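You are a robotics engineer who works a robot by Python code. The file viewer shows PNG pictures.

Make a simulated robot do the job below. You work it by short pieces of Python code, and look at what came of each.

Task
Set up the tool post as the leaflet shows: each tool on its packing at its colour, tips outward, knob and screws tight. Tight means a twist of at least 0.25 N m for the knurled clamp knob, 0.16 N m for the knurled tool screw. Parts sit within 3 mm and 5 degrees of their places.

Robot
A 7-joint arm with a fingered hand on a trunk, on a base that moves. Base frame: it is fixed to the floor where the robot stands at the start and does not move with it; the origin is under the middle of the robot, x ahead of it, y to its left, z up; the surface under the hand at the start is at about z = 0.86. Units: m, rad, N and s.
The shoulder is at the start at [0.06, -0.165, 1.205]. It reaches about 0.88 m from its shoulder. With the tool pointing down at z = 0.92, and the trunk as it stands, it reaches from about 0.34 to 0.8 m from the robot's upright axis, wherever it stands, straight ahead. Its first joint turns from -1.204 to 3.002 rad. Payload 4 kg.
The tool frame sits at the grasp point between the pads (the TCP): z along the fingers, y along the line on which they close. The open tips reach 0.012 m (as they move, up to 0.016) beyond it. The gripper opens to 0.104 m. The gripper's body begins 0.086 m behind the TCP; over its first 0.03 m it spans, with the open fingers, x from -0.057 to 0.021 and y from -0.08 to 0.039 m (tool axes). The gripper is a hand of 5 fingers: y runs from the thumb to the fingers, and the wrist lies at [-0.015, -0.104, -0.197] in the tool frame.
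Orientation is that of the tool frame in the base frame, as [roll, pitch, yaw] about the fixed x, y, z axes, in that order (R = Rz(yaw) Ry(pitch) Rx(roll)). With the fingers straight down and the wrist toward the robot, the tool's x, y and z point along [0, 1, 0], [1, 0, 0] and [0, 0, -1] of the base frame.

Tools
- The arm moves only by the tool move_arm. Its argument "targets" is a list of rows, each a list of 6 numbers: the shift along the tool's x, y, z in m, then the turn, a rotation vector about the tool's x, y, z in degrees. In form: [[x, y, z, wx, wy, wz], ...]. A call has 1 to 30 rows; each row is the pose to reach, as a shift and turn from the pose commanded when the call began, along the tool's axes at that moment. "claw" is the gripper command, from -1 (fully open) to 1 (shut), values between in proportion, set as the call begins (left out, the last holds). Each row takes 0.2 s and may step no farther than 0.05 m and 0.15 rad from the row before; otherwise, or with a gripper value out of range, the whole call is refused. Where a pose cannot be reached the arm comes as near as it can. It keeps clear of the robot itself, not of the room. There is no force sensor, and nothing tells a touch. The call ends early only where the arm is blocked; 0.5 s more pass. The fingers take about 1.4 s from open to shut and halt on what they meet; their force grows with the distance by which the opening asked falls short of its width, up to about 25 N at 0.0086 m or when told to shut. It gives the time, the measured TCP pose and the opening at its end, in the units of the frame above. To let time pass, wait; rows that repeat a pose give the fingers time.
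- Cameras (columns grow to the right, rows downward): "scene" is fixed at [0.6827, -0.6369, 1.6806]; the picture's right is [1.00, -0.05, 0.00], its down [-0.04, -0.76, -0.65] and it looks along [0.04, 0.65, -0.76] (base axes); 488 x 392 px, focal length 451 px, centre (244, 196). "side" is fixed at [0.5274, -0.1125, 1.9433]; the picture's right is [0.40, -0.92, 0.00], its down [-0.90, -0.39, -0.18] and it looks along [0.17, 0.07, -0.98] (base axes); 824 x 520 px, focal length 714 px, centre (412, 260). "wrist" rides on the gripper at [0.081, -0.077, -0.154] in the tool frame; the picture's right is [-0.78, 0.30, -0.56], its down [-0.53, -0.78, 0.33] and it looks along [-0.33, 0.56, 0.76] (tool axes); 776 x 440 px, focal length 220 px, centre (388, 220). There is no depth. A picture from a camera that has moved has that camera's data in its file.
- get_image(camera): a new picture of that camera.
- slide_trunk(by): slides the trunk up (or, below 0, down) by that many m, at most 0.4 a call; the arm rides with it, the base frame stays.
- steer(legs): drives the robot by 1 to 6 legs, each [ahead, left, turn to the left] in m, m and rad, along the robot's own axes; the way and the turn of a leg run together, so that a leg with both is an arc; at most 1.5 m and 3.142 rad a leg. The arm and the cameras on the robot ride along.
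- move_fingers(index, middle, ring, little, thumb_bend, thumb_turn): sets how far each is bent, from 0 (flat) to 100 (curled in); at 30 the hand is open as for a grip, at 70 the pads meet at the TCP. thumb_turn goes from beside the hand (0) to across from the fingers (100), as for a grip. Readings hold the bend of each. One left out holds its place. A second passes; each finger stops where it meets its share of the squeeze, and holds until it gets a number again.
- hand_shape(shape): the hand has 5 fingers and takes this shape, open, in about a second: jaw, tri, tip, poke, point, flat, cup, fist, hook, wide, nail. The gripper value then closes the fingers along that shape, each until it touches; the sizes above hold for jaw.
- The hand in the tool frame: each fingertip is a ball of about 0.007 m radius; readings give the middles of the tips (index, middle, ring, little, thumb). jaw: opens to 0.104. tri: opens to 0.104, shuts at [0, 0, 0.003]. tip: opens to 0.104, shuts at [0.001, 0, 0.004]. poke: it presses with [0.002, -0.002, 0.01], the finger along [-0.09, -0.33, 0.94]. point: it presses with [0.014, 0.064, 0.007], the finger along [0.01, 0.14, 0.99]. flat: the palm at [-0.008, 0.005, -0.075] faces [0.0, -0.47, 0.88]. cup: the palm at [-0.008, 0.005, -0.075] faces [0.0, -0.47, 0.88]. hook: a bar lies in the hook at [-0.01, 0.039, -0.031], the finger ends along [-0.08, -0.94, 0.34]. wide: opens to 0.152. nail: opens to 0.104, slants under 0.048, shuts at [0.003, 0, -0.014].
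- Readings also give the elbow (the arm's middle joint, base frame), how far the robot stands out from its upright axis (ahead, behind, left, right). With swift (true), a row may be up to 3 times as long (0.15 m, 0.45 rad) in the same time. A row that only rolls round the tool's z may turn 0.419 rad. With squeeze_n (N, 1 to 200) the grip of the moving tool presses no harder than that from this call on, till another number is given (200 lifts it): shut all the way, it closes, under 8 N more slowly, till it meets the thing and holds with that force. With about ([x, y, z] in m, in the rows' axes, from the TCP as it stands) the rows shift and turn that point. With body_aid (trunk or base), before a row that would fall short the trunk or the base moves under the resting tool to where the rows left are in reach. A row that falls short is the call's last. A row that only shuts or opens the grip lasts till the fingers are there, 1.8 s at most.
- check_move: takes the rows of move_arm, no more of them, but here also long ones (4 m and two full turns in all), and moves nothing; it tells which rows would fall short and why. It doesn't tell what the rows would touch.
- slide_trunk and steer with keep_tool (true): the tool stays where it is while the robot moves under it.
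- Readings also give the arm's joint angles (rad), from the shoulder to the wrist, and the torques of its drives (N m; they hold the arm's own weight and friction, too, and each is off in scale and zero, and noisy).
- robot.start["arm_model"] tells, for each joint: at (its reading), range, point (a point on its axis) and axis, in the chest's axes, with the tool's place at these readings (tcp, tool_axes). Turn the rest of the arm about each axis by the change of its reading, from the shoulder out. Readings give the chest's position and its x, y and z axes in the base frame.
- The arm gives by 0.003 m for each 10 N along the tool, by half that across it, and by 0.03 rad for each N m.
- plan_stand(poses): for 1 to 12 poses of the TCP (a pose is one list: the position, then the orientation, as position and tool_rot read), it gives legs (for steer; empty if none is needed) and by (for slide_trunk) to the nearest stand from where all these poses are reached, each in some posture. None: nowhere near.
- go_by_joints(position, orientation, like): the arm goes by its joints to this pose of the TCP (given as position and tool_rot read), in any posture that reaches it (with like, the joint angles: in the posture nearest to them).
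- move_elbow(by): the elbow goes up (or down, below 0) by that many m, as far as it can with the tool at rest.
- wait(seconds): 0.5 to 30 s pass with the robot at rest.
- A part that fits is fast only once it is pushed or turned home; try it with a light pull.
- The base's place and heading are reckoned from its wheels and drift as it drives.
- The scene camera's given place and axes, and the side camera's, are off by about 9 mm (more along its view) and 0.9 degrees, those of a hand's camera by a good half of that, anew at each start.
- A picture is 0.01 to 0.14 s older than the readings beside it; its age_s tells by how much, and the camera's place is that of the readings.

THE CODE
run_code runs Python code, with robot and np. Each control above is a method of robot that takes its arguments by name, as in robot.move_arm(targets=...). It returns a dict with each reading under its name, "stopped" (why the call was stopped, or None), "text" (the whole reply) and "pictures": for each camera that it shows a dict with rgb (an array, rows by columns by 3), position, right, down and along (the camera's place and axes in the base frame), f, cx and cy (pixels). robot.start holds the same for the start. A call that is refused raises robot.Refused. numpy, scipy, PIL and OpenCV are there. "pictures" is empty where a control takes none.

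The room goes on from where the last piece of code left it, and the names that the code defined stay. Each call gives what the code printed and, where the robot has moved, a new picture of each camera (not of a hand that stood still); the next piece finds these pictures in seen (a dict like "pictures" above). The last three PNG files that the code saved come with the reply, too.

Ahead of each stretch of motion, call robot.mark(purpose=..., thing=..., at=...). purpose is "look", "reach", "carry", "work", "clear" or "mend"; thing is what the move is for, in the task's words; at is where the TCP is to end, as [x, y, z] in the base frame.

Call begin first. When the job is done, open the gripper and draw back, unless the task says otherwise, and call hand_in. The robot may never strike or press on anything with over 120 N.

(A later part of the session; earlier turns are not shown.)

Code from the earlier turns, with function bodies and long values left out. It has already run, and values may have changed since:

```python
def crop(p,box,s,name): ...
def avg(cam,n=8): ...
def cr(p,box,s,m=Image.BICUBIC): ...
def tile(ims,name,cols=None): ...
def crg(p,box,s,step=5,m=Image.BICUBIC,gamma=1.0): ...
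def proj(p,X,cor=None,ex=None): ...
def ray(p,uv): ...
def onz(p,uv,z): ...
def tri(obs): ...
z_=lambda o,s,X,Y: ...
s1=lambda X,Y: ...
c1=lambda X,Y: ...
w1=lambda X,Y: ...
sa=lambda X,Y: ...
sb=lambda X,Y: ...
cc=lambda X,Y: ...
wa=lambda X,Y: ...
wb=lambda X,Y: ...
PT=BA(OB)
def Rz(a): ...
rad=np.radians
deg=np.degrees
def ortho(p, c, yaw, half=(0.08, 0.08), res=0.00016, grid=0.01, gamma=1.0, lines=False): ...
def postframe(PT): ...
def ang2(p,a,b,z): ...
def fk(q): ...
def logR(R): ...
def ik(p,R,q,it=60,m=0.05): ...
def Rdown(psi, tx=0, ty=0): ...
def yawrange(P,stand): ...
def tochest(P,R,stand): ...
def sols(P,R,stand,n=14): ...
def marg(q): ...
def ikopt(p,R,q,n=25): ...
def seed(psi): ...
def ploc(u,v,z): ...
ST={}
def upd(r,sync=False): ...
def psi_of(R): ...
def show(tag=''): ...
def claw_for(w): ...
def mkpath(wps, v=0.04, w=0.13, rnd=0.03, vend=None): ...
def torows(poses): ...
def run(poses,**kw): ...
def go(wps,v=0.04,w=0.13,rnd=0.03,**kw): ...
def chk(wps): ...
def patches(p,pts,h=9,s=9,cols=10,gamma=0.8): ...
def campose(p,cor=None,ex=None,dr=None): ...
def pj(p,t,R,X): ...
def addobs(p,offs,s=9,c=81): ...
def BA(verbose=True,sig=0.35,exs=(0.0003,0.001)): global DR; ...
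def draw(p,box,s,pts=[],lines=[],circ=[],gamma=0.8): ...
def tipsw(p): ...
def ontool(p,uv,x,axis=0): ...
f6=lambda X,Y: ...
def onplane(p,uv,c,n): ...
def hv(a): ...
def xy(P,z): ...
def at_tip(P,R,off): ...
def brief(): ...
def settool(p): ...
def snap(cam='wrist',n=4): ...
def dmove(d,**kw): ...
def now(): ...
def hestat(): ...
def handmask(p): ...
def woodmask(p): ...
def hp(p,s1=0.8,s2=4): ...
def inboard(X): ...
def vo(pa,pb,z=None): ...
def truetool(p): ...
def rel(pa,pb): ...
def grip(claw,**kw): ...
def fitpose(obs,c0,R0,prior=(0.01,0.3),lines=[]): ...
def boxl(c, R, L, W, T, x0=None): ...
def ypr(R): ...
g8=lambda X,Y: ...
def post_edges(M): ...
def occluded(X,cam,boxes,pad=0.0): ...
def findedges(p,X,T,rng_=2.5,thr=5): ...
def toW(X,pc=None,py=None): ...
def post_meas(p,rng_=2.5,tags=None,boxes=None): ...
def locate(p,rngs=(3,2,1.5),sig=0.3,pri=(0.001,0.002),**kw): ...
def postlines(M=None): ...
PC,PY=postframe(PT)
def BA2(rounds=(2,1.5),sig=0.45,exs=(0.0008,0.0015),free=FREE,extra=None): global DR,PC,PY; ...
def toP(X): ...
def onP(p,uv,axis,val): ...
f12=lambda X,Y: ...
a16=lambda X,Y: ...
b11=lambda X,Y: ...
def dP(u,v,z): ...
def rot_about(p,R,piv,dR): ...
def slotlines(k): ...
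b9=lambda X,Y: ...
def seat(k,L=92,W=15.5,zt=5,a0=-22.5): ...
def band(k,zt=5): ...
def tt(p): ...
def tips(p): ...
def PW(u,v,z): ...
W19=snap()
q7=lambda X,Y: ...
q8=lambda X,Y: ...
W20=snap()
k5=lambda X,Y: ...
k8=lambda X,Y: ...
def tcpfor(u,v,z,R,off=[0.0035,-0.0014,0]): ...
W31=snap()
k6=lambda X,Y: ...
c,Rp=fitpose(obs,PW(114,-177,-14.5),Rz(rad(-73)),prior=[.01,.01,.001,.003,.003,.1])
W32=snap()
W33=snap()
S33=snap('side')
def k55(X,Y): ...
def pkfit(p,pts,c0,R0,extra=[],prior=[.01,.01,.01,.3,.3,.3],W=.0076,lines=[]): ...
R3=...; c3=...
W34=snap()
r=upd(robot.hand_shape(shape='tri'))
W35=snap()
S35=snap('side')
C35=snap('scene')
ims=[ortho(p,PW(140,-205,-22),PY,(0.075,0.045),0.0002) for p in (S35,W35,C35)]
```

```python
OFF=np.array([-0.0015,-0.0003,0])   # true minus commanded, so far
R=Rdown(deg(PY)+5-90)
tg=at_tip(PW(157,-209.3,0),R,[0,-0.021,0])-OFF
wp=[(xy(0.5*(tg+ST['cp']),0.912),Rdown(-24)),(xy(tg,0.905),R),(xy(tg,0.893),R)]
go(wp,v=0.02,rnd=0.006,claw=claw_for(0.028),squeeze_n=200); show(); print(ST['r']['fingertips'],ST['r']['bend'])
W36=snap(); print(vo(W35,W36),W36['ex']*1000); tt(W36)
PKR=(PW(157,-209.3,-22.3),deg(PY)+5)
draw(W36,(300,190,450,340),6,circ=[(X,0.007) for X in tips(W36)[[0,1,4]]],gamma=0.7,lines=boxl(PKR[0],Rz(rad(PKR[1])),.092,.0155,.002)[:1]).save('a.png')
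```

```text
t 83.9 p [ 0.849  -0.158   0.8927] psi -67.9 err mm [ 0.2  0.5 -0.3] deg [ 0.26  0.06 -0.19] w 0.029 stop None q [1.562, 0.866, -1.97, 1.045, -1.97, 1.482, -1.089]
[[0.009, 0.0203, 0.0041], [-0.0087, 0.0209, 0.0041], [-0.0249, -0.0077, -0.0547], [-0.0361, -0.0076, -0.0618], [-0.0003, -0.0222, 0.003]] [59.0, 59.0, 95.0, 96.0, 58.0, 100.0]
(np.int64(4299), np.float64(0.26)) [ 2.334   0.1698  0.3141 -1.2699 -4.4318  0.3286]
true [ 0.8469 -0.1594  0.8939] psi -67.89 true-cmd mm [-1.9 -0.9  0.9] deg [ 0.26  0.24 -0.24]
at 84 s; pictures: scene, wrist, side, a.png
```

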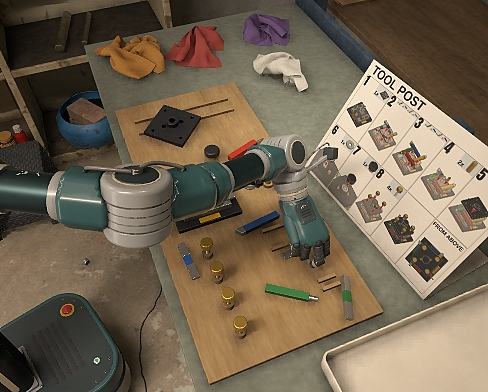

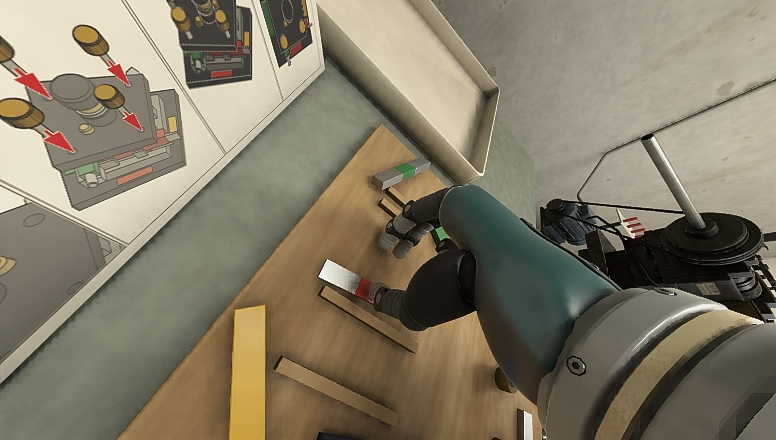

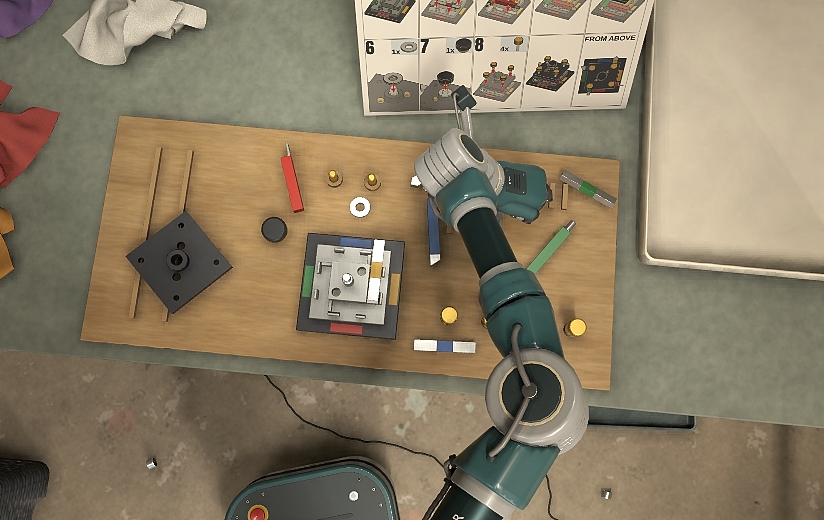

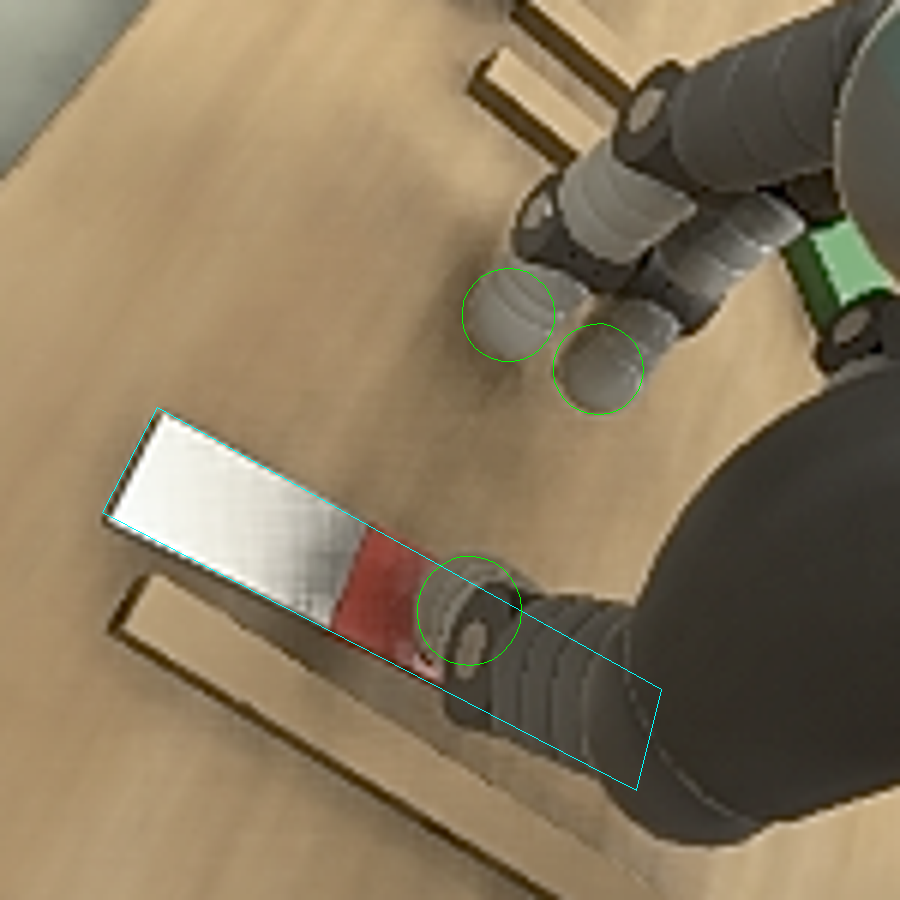

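```python
p1=ST['cp'].copy(); R=ST['cR'].copy()
run([(xy(p1,0.887),R),(xy(p1,0.8828),R)]); brief()
p2=xy(p1,0.8828)+dP(-27,-20,0)
go([(p2,R)],v=0.009); brief()
# over to the side: thumb 60.5 mm from the near (butt) end
p3=xy(p2,0.893)+R@[0.0145,-0.0212,0]
go([(xy(p2,0.891),R),(p3,R)],v=0.012,rnd=0.003); show(); brief()
W37=snap(); print(vo(W36,W37)); tt(W37)
crg(W37,(310,200,450,320),7,gamma=0.7).save('a.png')
```

```text
tips [0.009, 0.0203, 0.0041] [-0.0009, -0.0218, 0.0019] bend [59.0, 59.0, 95.0, 96.0, 58.0, 100.0] tq [11.35, 1.23, 4.92, -0.85, 0.13, -0.05, 0.01]
   tips [0.009, 0.0203, 0.0041] [-0.0028, -0.0199, 0.0034] bend [60.0, 59.0, 95.0, 96.0, 59.0, 100.0] tq [12.3, 1.36, 5.29, -0.81, 0.12, 0.4, 0.01]
 t 87.2 p [ 0.8345 -0.1601  0.8933] psi -68.0 err mm [0.2 0.3 0.3] deg [-0.03 -0.06 -0.13] w 0.0295 stop None q [1.573, 0.908, -1.967, 1.138, -1.99, 1.51, -1.044]
   tips [0.009, 0.0203, 0.0041] [-0.0003, -0.0215, 0.0035] bend [59.0, 59.0, 95.0, 96.0, 58.0, 100.0] tq [15.28, 0.94, 6.55, -0.97, -0.18, 0.3, 0.01]
(np.int64(6518), np.float64(0.82))
true [ 0.8324 -0.161   0.8948] psi -67.88 true-cmd mm [-1.9 -0.6  1.8] deg [ 0.    0.08 -0.25]
at 87 s; pictures: scene, wrist, side, a.png
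```

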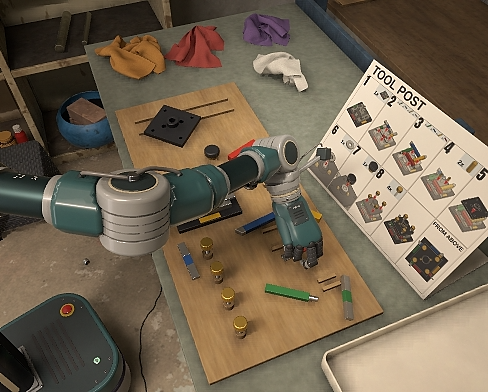

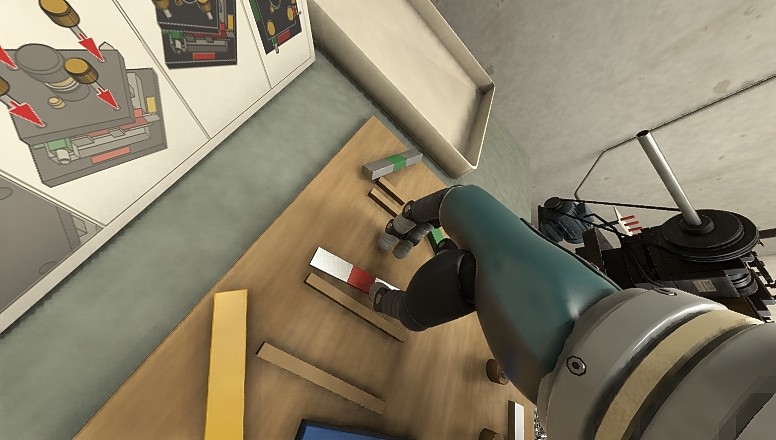

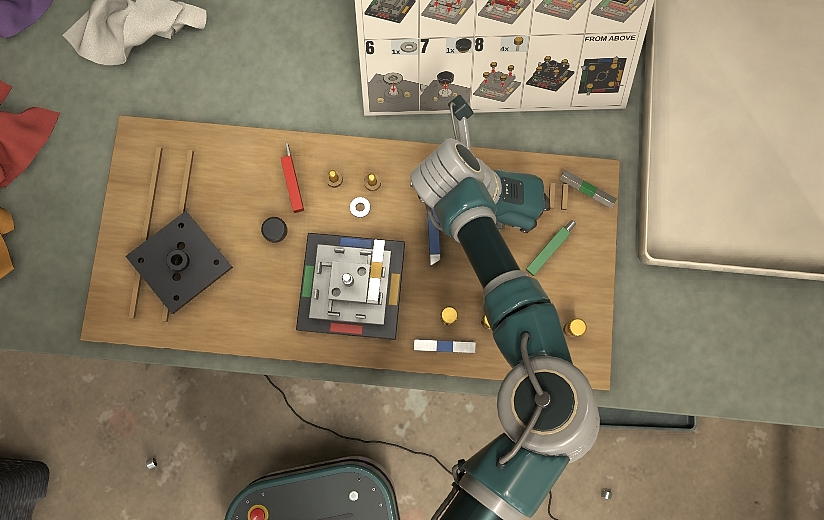

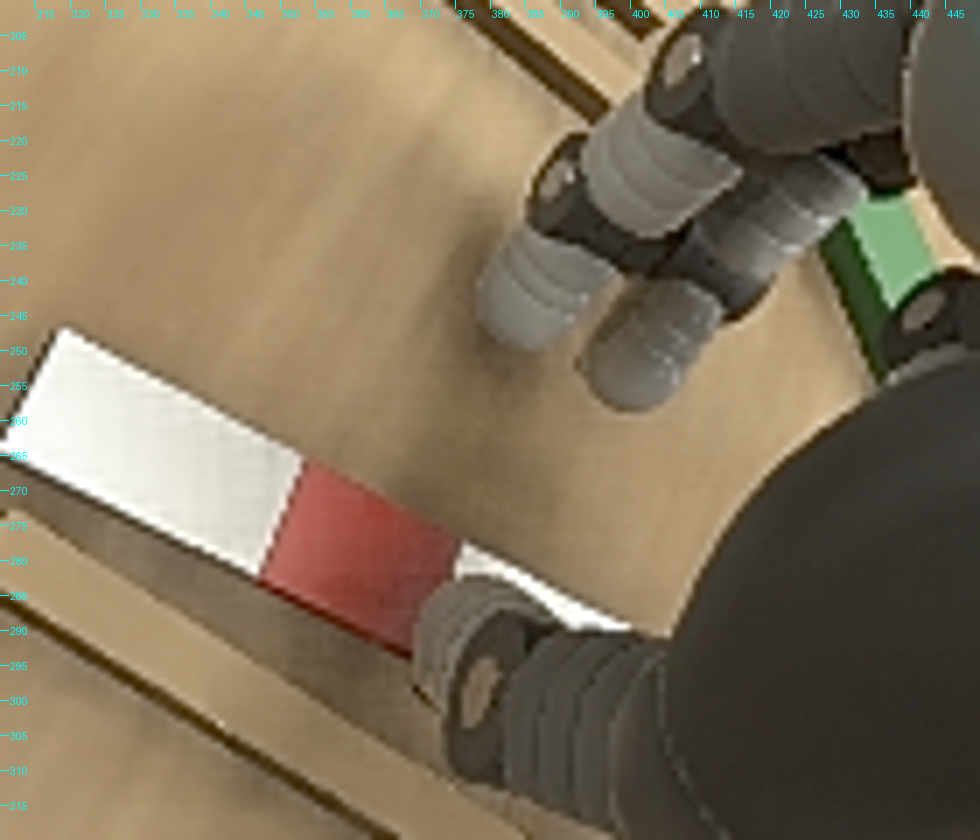

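```python
k7=lambda X,Y:(310+X/7,200+Y/7)
# local x toward the far end
obs=[(W37,[.046,-.0076,0],k7(62,325)),(W37,[.046,.0076,0],k7(2,445)),(W37,[.012,-.0076,0],k7(305,457)),(W37,[.012,.0076,0],k7(262,574)),(W37,[-.012,-.0076,0],k7(463,540))]
c,Rp=fitpose(obs,PW(155,-211,-22.3),Rz(PY+rad(6)),prior=[.01,.01,.001,.003,.003,.1]); print(toP(c),ypr(Rp)-[deg(PY),0,0])
PKR=(c,ypr(Rp)[0])
ortho(W37,PW(140,-205,-17.5),PY,(0.075,0.035),0.0002).save('a.png')
```

```text
res [ 0.1  0.3 -0.2 -0.1  0.3  0.  -0.2 -0.1 -0.1 -0. ] sd mm [0.2 0.4 0.8] deg [0.2 0.2 0.4]
[ 152.524  -212.9009  -22.1852] [ 6.8484 -0.01    0.    ]
at 87 s; pictures: a.png
```

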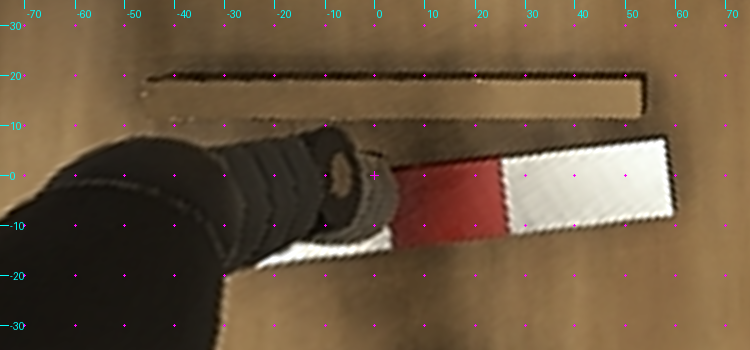

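```python
tp,tR=truetool(W37); off=(tp-ST['cp'])*[1,1,0]
R=Rdown(PKR[1]-90)
p1=at_tip(PW(151,-201.3,0),R,[-0.0003,-0.0215,0])-off
run([(xy((p1+ST['cp'])/2,0.893),R),(xy(p1,0.890),R),(xy(p1,0.8826),R)]); brief()
p2=xy(p1,0.8826)+R@[0,0.017,0]
go([(p2,R)],v=0.006); brief()
W38=snap(); print(vo(W37,W38)); tt(W38)
crg(W38,(310,200,450,320),7,gamma=0.7).save('a.png')
```

```text
tips [0.009, 0.0203, 0.0041] [0.0004, -0.0212, 0.0033] bend [59.0, 59.0, 95.0, 96.0, 60.0, 100.0] tq [13.21, 1.0, 5.63, -1.69, 0.05, 0.05, -0.08]
   tips [0.009, 0.0203, 0.0041] [-0.0001, -0.0227, 0.003] bend [59.0, 59.0, 95.0, 96.0, 59.0, 100.0] tq [12.84, 2.39, 4.08, -1.48, -0.16, 0.24, 0.07]
(np.int64(5830), np.float64(0.84))
true [ 0.8476 -0.167   0.8856] psi -66.34 true-cmd mm [-1.5  0.9  3. ] deg [0.31 0.12 0.06]
at 90 s; pictures: scene, wrist, side, a.png
```

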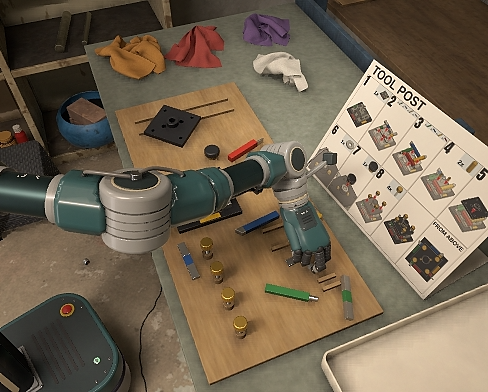

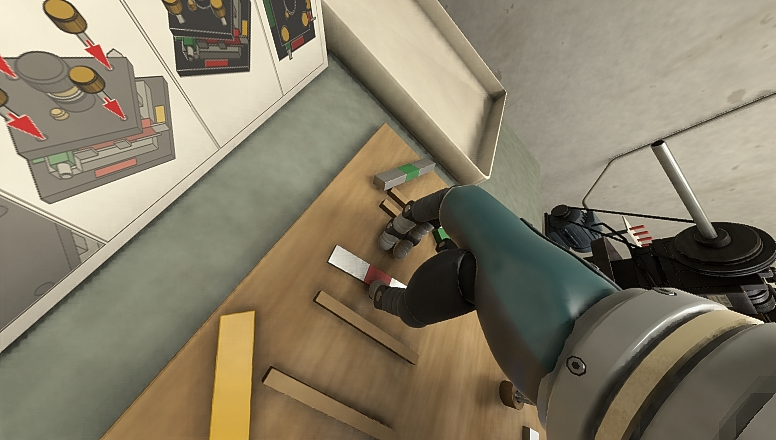

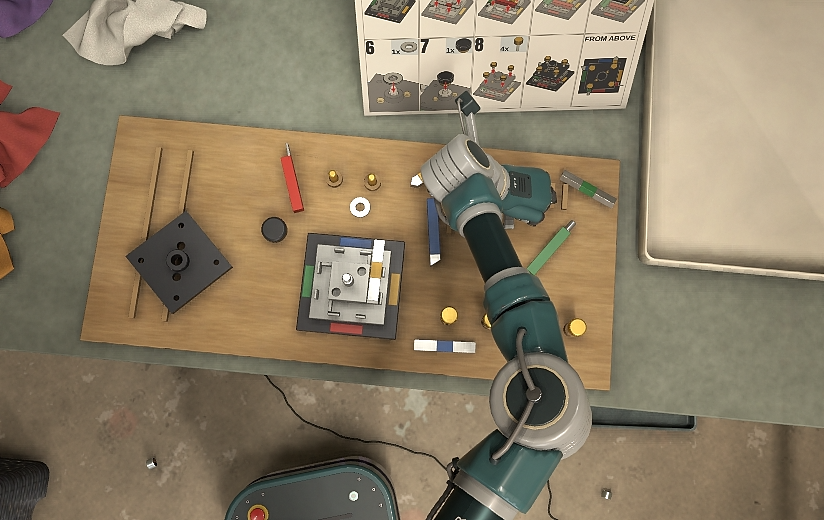

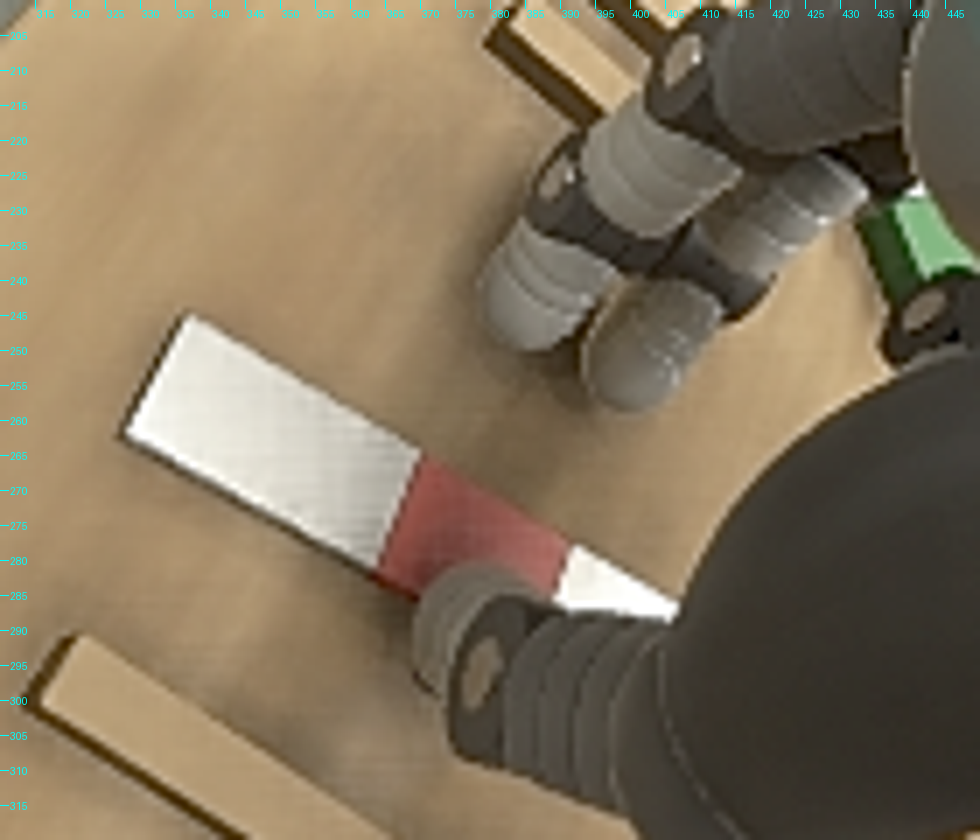

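```python
obs=[(W38,[.046,-.0076,0],k7(188,312)),(W38,[.046,.0076,0],k7(125,428)),(W38,[.012,-.0076,0],k7(424,449)),(W38,[.012,.0076,0],k7(379,567)),(W38,[-.012,-.0076,0],k7(573,541))]
c,Rp=fitpose(obs,PW(154,-227,-22.3),Rz(PY+rad(6)),prior=[.01,.01,.001,.003,.003,.1]); print(toP(c),ypr(Rp)-[deg(PY),0,0])
PKR=(c,ypr(Rp)[0]); R=Rdown(PKR[1]-90)
tg=at_tip(c+0.0135*hv(PKR[1]),R,[0,-0.0005,0])-off
robot.mark(purpose='reach',thing='red packing',at=list(xy(tg,0.882)))
p1=ST['cp'].copy()
run([(xy(p1,0.888)+R@[0,-0.003,0],R),(xy(tg,0.888),R),(xy(tg,0.883),R),(xy(tg,0.8795),R)]); show(); brief()
run([(ST['cp'],R)]*4,claw=1.0,squeeze_n=10); show(); print(ST['r']['fingertips'])
W39=snap()
robot.mark(purpose='carry',thing='red packing',at=list(PW(-36.4,-38,22)))
run([(xy(tg,z),R) for z in (0.887,0.895)]); show(); print(ST['r']['fingertips'])
W40=snap(); print(vo(W38,W39),vo(W38,W40)); tt(W40)
tile([crg(p,(325,215,435,315),7,gamma=0.7) for p in (W39,W40)],'a.png')
```

```text
res [-0.1  0.   0.3 -0.  -0.1  0.3 -0.2 -0.1  0.  -0.2] sd mm [0.2 0.4 0.8] deg [0.2 0.2 0.4]
[ 155.5981 -227.808   -21.7247] [ 6.6984  0.01   -0.01  ]
 t 91.0 p [ 0.858  -0.1512  0.8843] psi -66.5 err mm [0.  0.7 4.8] deg [0.15 0.11 0.02] w 0.0282 stop None q [1.525, 0.826, -1.951, 0.97, -1.976, 1.447, -1.129]
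   tips [0.009, 0.0203, 0.0041] [0.0002, -0.0228, 0.0028] bend [59.0, 59.0, 95.0, 96.0, 59.0, 100.0] tq [11.42, 1.91, 3.8, -1.59, 0.26, 0.04, -0.18]
 t 92.4 p [ 0.8592 -0.1489  0.8854] psi -66.4 err mm [1.2 3.  5.9] deg [ 0.55  0.23 -0.04] w 0.0026 stop None q [1.525, 0.824, -1.948, 0.965, -1.97, 1.442, -1.138]
[[0.0092, 0.006, 0.004], [-0.0091, 0.0078, 0.0025], [-0.025, -0.0077, -0.0559], [-0.0361, -0.0076, -0.0618], [-0.0016, -0.0167, 0.0037]]
 t 93.3 p [ 0.8565 -0.1508  0.8961] psi -66.5 err mm [-1.5  1.1  1.1] deg [0.03 0.   0.08] w 0.0005 stop None q [1.552, 0.836, -1.95, 0.993, -1.979, 1.473, -1.136]
[[0.0078, 0.003, 0.0031], [-0.0089, 0.0077, 0.0041], [-0.0246, -0.0058, -0.0629], [-0.0359, -0.0068, -0.0685], [-0.0008, -0.0083, 0.0031]]
(np.int64(6408), np.float64(0.75)) (np.int64(6733), np.float64(0.76))
true [ 0.8557 -0.1522  0.8967] psi -66.30 true-cmd mm [-2.3 -0.3  1.7] deg [-0.39 -0.09 -0.13]
at 93 s; pictures: scene, wrist, side, a.png
```

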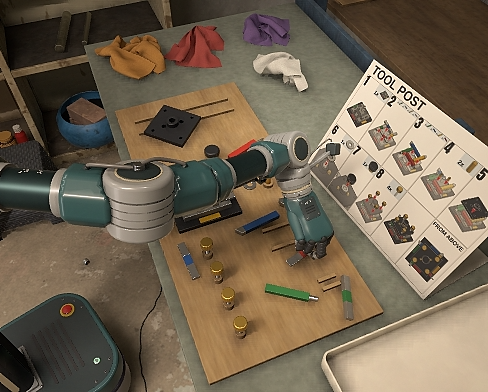

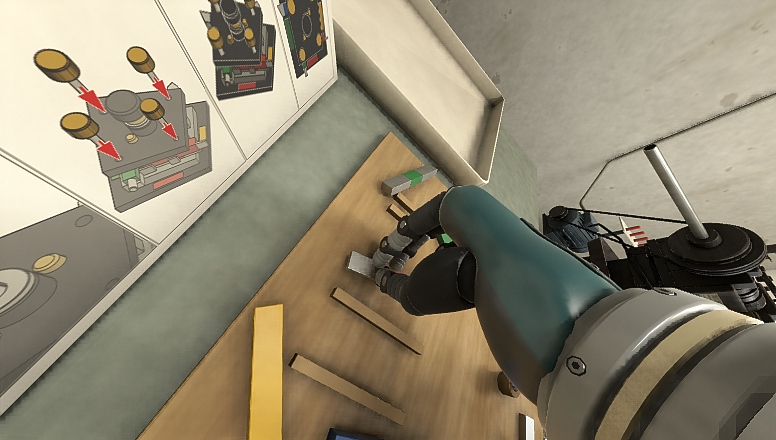

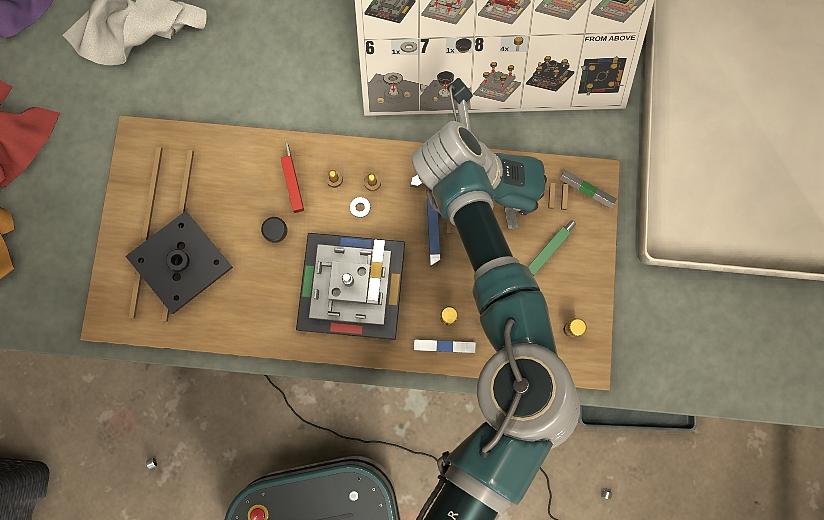

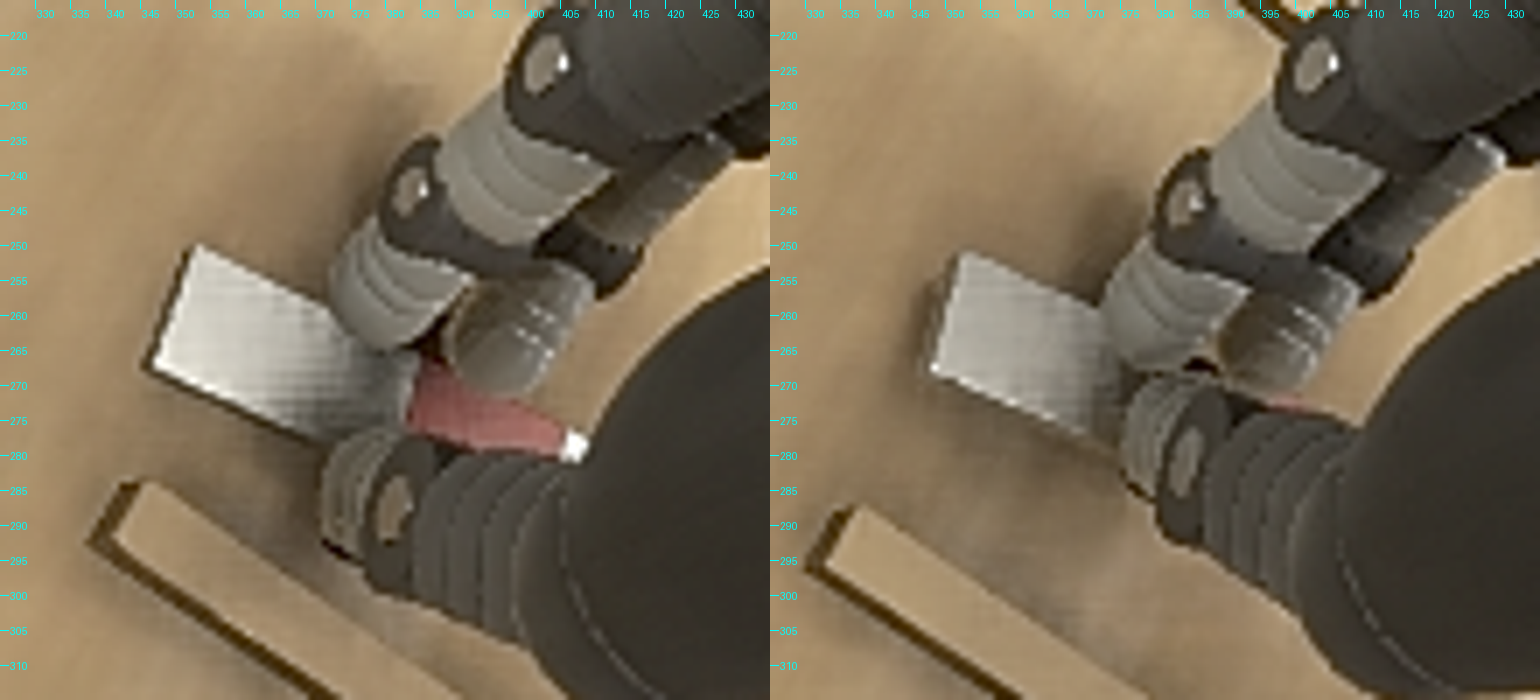

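```python
S40=snap('side'); C40=snap('scene')
tile([crg(C40,(275,230,335,280),14,gamma=0.7),crg(S40,(490,190,540,240),14,gamma=0.7)],'a.png')
```

```text
at 93 s; pictures: a.png
```

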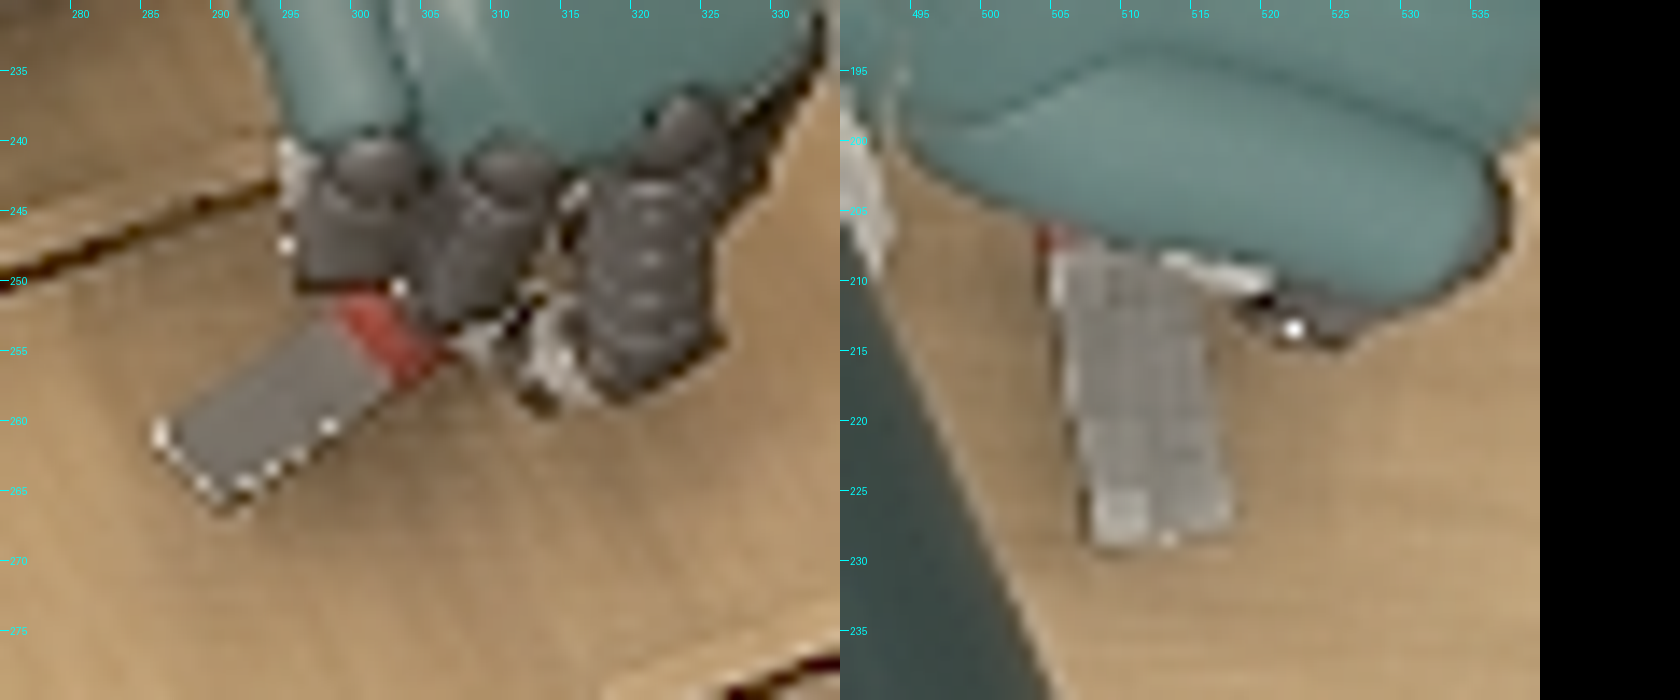

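```python
a14=lambda X,Y:(275+X/14,230+Y/14); b14=lambda X,Y:(490+(X-840)/14,190+Y/14); c7=lambda X,Y:(325+(X%770)/7,215+Y/7)
c4,R4=pkfit(W40,{'tR':c7(963,250),'tL':c7(932,372)},c+[0,0,0.008],Rp,extra=[(C40,'bL',a14(150,432)),(C40,'bR',a14(220,505)),(C40,'1L',a14(328,308)),(C40,'1R',a14(402,385)),(S40,'bL',b14(1090,548)),(S40,'bR',b14(1238,527)),(S40,'1L',b14(1047,258))])
c5,R5=pkfit(W39,{'tR':c7(197,243),'tL':c7(152,362)},c,Rp,prior=[.01,.01,.0005,.01,.01,.2],lines=[(W39,[.012,-.0076,0],[.012,.0076,0],c7(412,400)),(W39,[-.012,-.0076,0],[-.012,.0076,0],c7(562,445))])
```

```text
res [ 0.3  0.2 -0.3 -0.1  0.3 -0.1  0.   0.   0.3  0.1 -0.2 -0.1  0.5  0.3 -0.3  0.5 -0.1 -0.6] sd mm [0.2 0.3 0.5] deg [2.7 1.1 0.3]
  centre [ 153.8 -225.4  -11.1] ypr [30.56 -2.06  2.93] butt [ 109.1 -236.3  -12.8] tail [ 198.4 -214.5   -9.4] | tool: centre [-14.8  -2.8   9.7] axis [ 0.992 -0.119 -0.038]
  res [-0.1  0.2  0.1 -0.1 -0.1  0.1] sd mm [0.7 1.3 0.5] deg [0.6 0.5 1.7]
  centre [ 154.7 -222.1  -21.7] ypr [27.83 -0.02 -0.05] butt [ 109.6 -230.9  -21.7] tail [ 199.9 -213.4  -21.7] | tool: centre [-15.   -3.5   9.8] axis [ 0.998 -0.07   0.005]
at 93 s; pictures: none, as the robot has not moved
```

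```python
tp,tR=truetool(W40)
HOLD=(tR.T@(c4-tp),tR.T@R4)
def tool_for(cw,Rw,H=None):
    H=H or HOLD; R=Rw@H[1].T; return cw-R@H[0],R
def slotW(k,a,b,z): return toW(Rz(k*np.pi/2)@np.array([a,b,z],float)/1000)
psi=psi_of(ST['cR'])+(deg(PY)-90-ypr(R4)[0]); Rs=Rdown(psi); print(psi)
tg=slotW(2,38,25,38)-Rs@HOLD[0]-OFF
wp=[(xy(ST['cp'],0.92),ST['cR']),(np.array([0.80,-0.145,0.952]),Rdown(-88)),(np.array([0.70,-0.125,0.958]),Rdown(-128)),(xy(slotW(2,40,70,0),0.96),Rdown(-162)),(xy(tg,0.958),Rs),(tg,Rs)]
ps=mkpath(wp,v=0.025,w=0.11,rnd=0.02); print(len(ps),tg)
r=robot.check_move(targets=torows(ps[:30])); print(r['text'][:300])
if 'every row is in reach' in r['text']:
    run(ps); show(); print(ST['r']['fingertips'])
    W41=snap(); C41=snap('scene'); S41=snap('side'); locate(W41,rngs=(3,2,1.5),pri=(0.001,0.0015)); tt(W41)
    tile([crg(W41,(320,200,480,340),5,gamma=0.7),crg(C41,(160,165,230,235),10,gamma=0.6)],'a.png')
```

```text
-170.11837938479798
19 [ 0.6007 -0.0343  0.9458]
every row is in reach
fingertips at the last pose, as now bent (base frame): [[0.599, -0.043, 0.943], [0.591, -0.027, 0.942], [0.602, -0.008, 1.009], [0.601, 0.003, 1.014], [0.609, -0.032, 0.943]]
 t 97.8 p [ 0.6002 -0.0337  0.9456] psi -170.1 err mm [-0.5  0.6 -0.2] deg [ 0.09 -0.11 -0.02] w 0.0011 stop None q [1.724, 0.916, -1.986, 1.499, -0.939, 1.679, 0.909]
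[[0.0081, 0.0018, 0.003], [-0.0082, 0.0031, 0.0016], [-0.0253, -0.0036, -0.0658], [-0.0367, -0.0045, -0.0709], [0.0002, -0.0052, 0.0015]]
  locate n 186 med 0.15 ex [ 0.9  0.5 -1.1 -0.5 -1.9 -0.7]
true [ 0.5999 -0.0348  0.9459] psi -170.07 true-cmd mm [-0.8 -0.6  0.1] deg [ 0.03  0.03 -0.05]
at 98 s; pictures: scene, wrist, side, a.png
```

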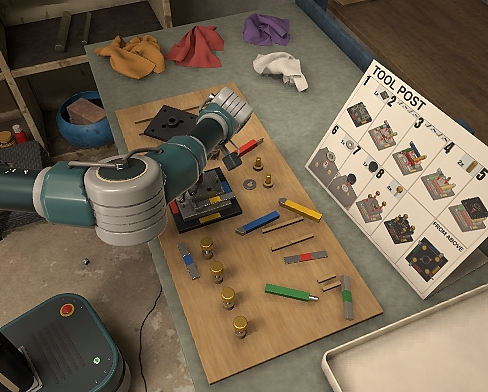

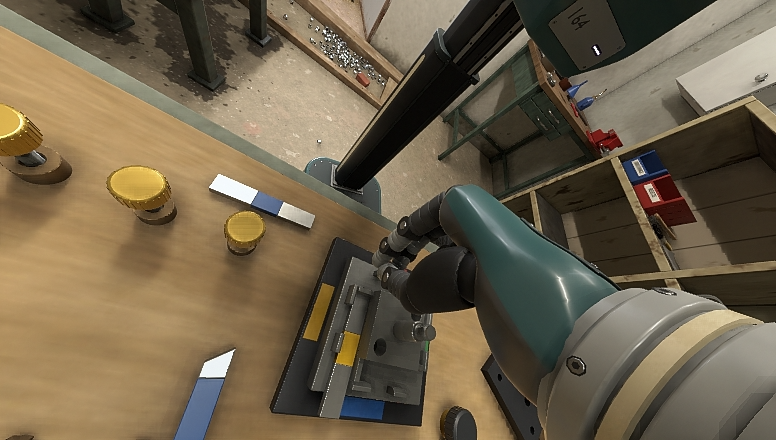

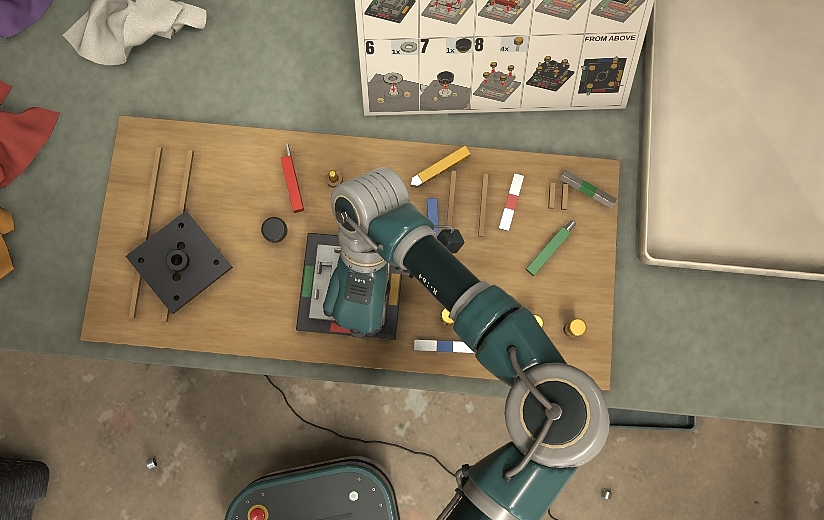

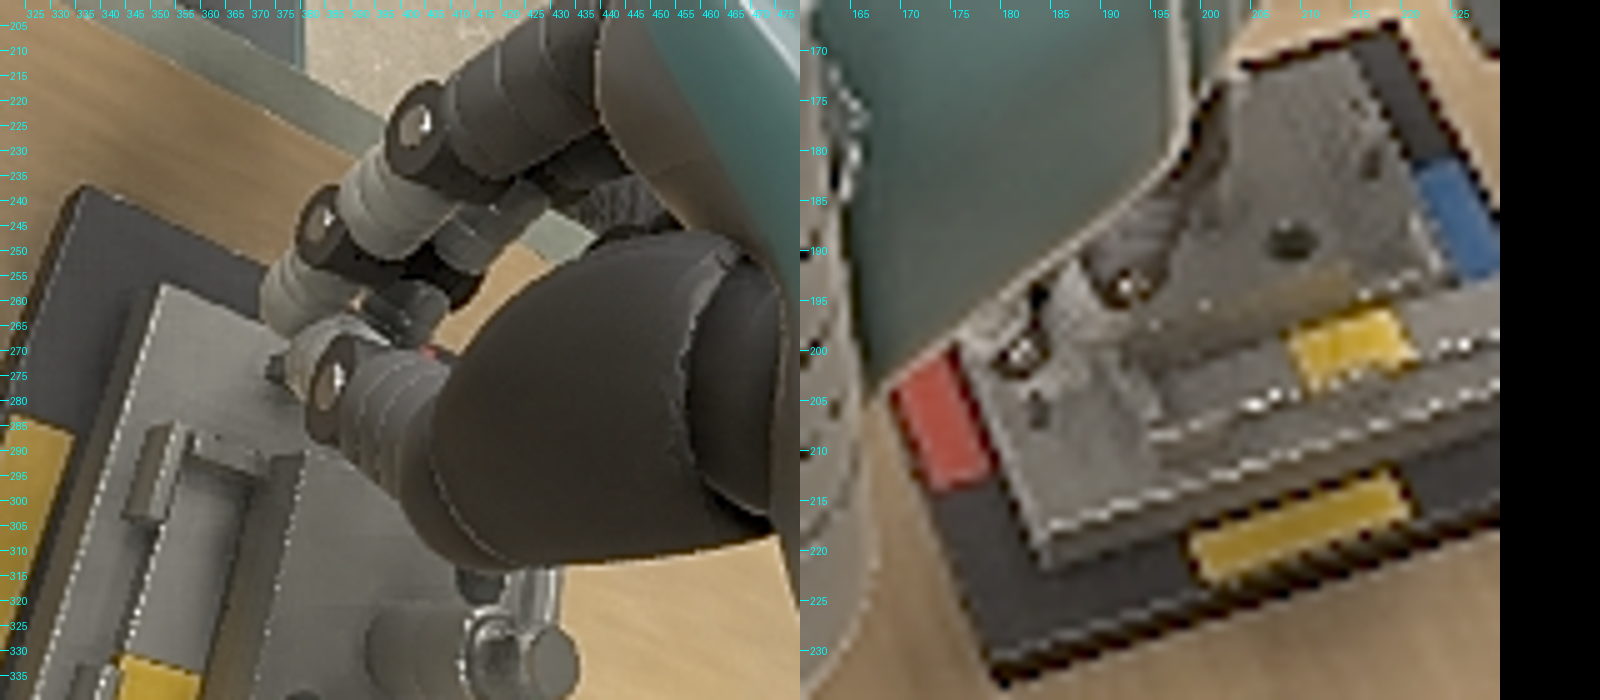

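```python
tile([ortho(p,PT['pkB'],rad(-70),(0.06,0.025),0.00015) for p in (W41,W20,W19,S41)],'a.png',2)
e=lambda p,uv,z:toP(onz(p,np.array(uv),PC[2]+z/1000))
print(toP(PT['pkB']))
R=Rdown(-160); pp=PT['pkB']-0.0325*hv(-70)
tg=at_tip(xy(pp,0.900),R,[0,-0.0005,0])-np.array([-0.0008,-0.0006,0])
robot.mark(purpose='reach',thing='blue packing',at=list(xy(tg,0.884)))
go([(xy(0.3*ST['cp']+0.7*tg+dP(-6,0,0),0.946),Rdown(-163)),(xy(tg,0.925),R),(tg,R)],v=0.025,rnd=0.012,claw=claw_for(0.028),squeeze_n=200); show(); print(ST['r']['fingertips'])
W42=snap(); locate(W42,rngs=(3,2,1.5),pri=(0.001,0.0015)); print(vo(W41,W42)); tt(W42)
draw(W42,(270,190,450,350),6,circ=[(X,0.007) for X in tips(W42)[[0,1,4]]],gamma=0.7,lines=boxl(PT['pkB'],Rz(rad(-70)),.092,.0155,.007)).save('b.png')
```

```text
[ -77.3046 -148.0796  -16.8799]
 t 99.3 p [ 0.5871 -0.1177  0.9008] psi -160.1 err mm [0.4 0.  0.8] deg [-0.26 -0.11  0.13] w 0.0277 stop None q [1.67, 1.091, -2.03, 1.635, -1.114, 1.686, 0.709]
[[0.009, 0.0212, 0.0054], [-0.0091, 0.0213, 0.0039], [-0.0247, -0.0066, -0.0548], [-0.0357, -0.0075, -0.0621], [-0.0001, -0.022, 0.0029]]
  locate n 85 med 0.19 ex [ 2.1 -0.6  0.4  0.1 -0.6  0.5]
(np.int64(12760), np.float64(0.84))
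true [ 0.5861 -0.1169  0.9006] psi -160.07 true-cmd mm [-0.6  0.9  0.6] deg [-0.2   0.03  0.07]
at 99 s; pictures: scene, wrist, side, a.png, b.png
```

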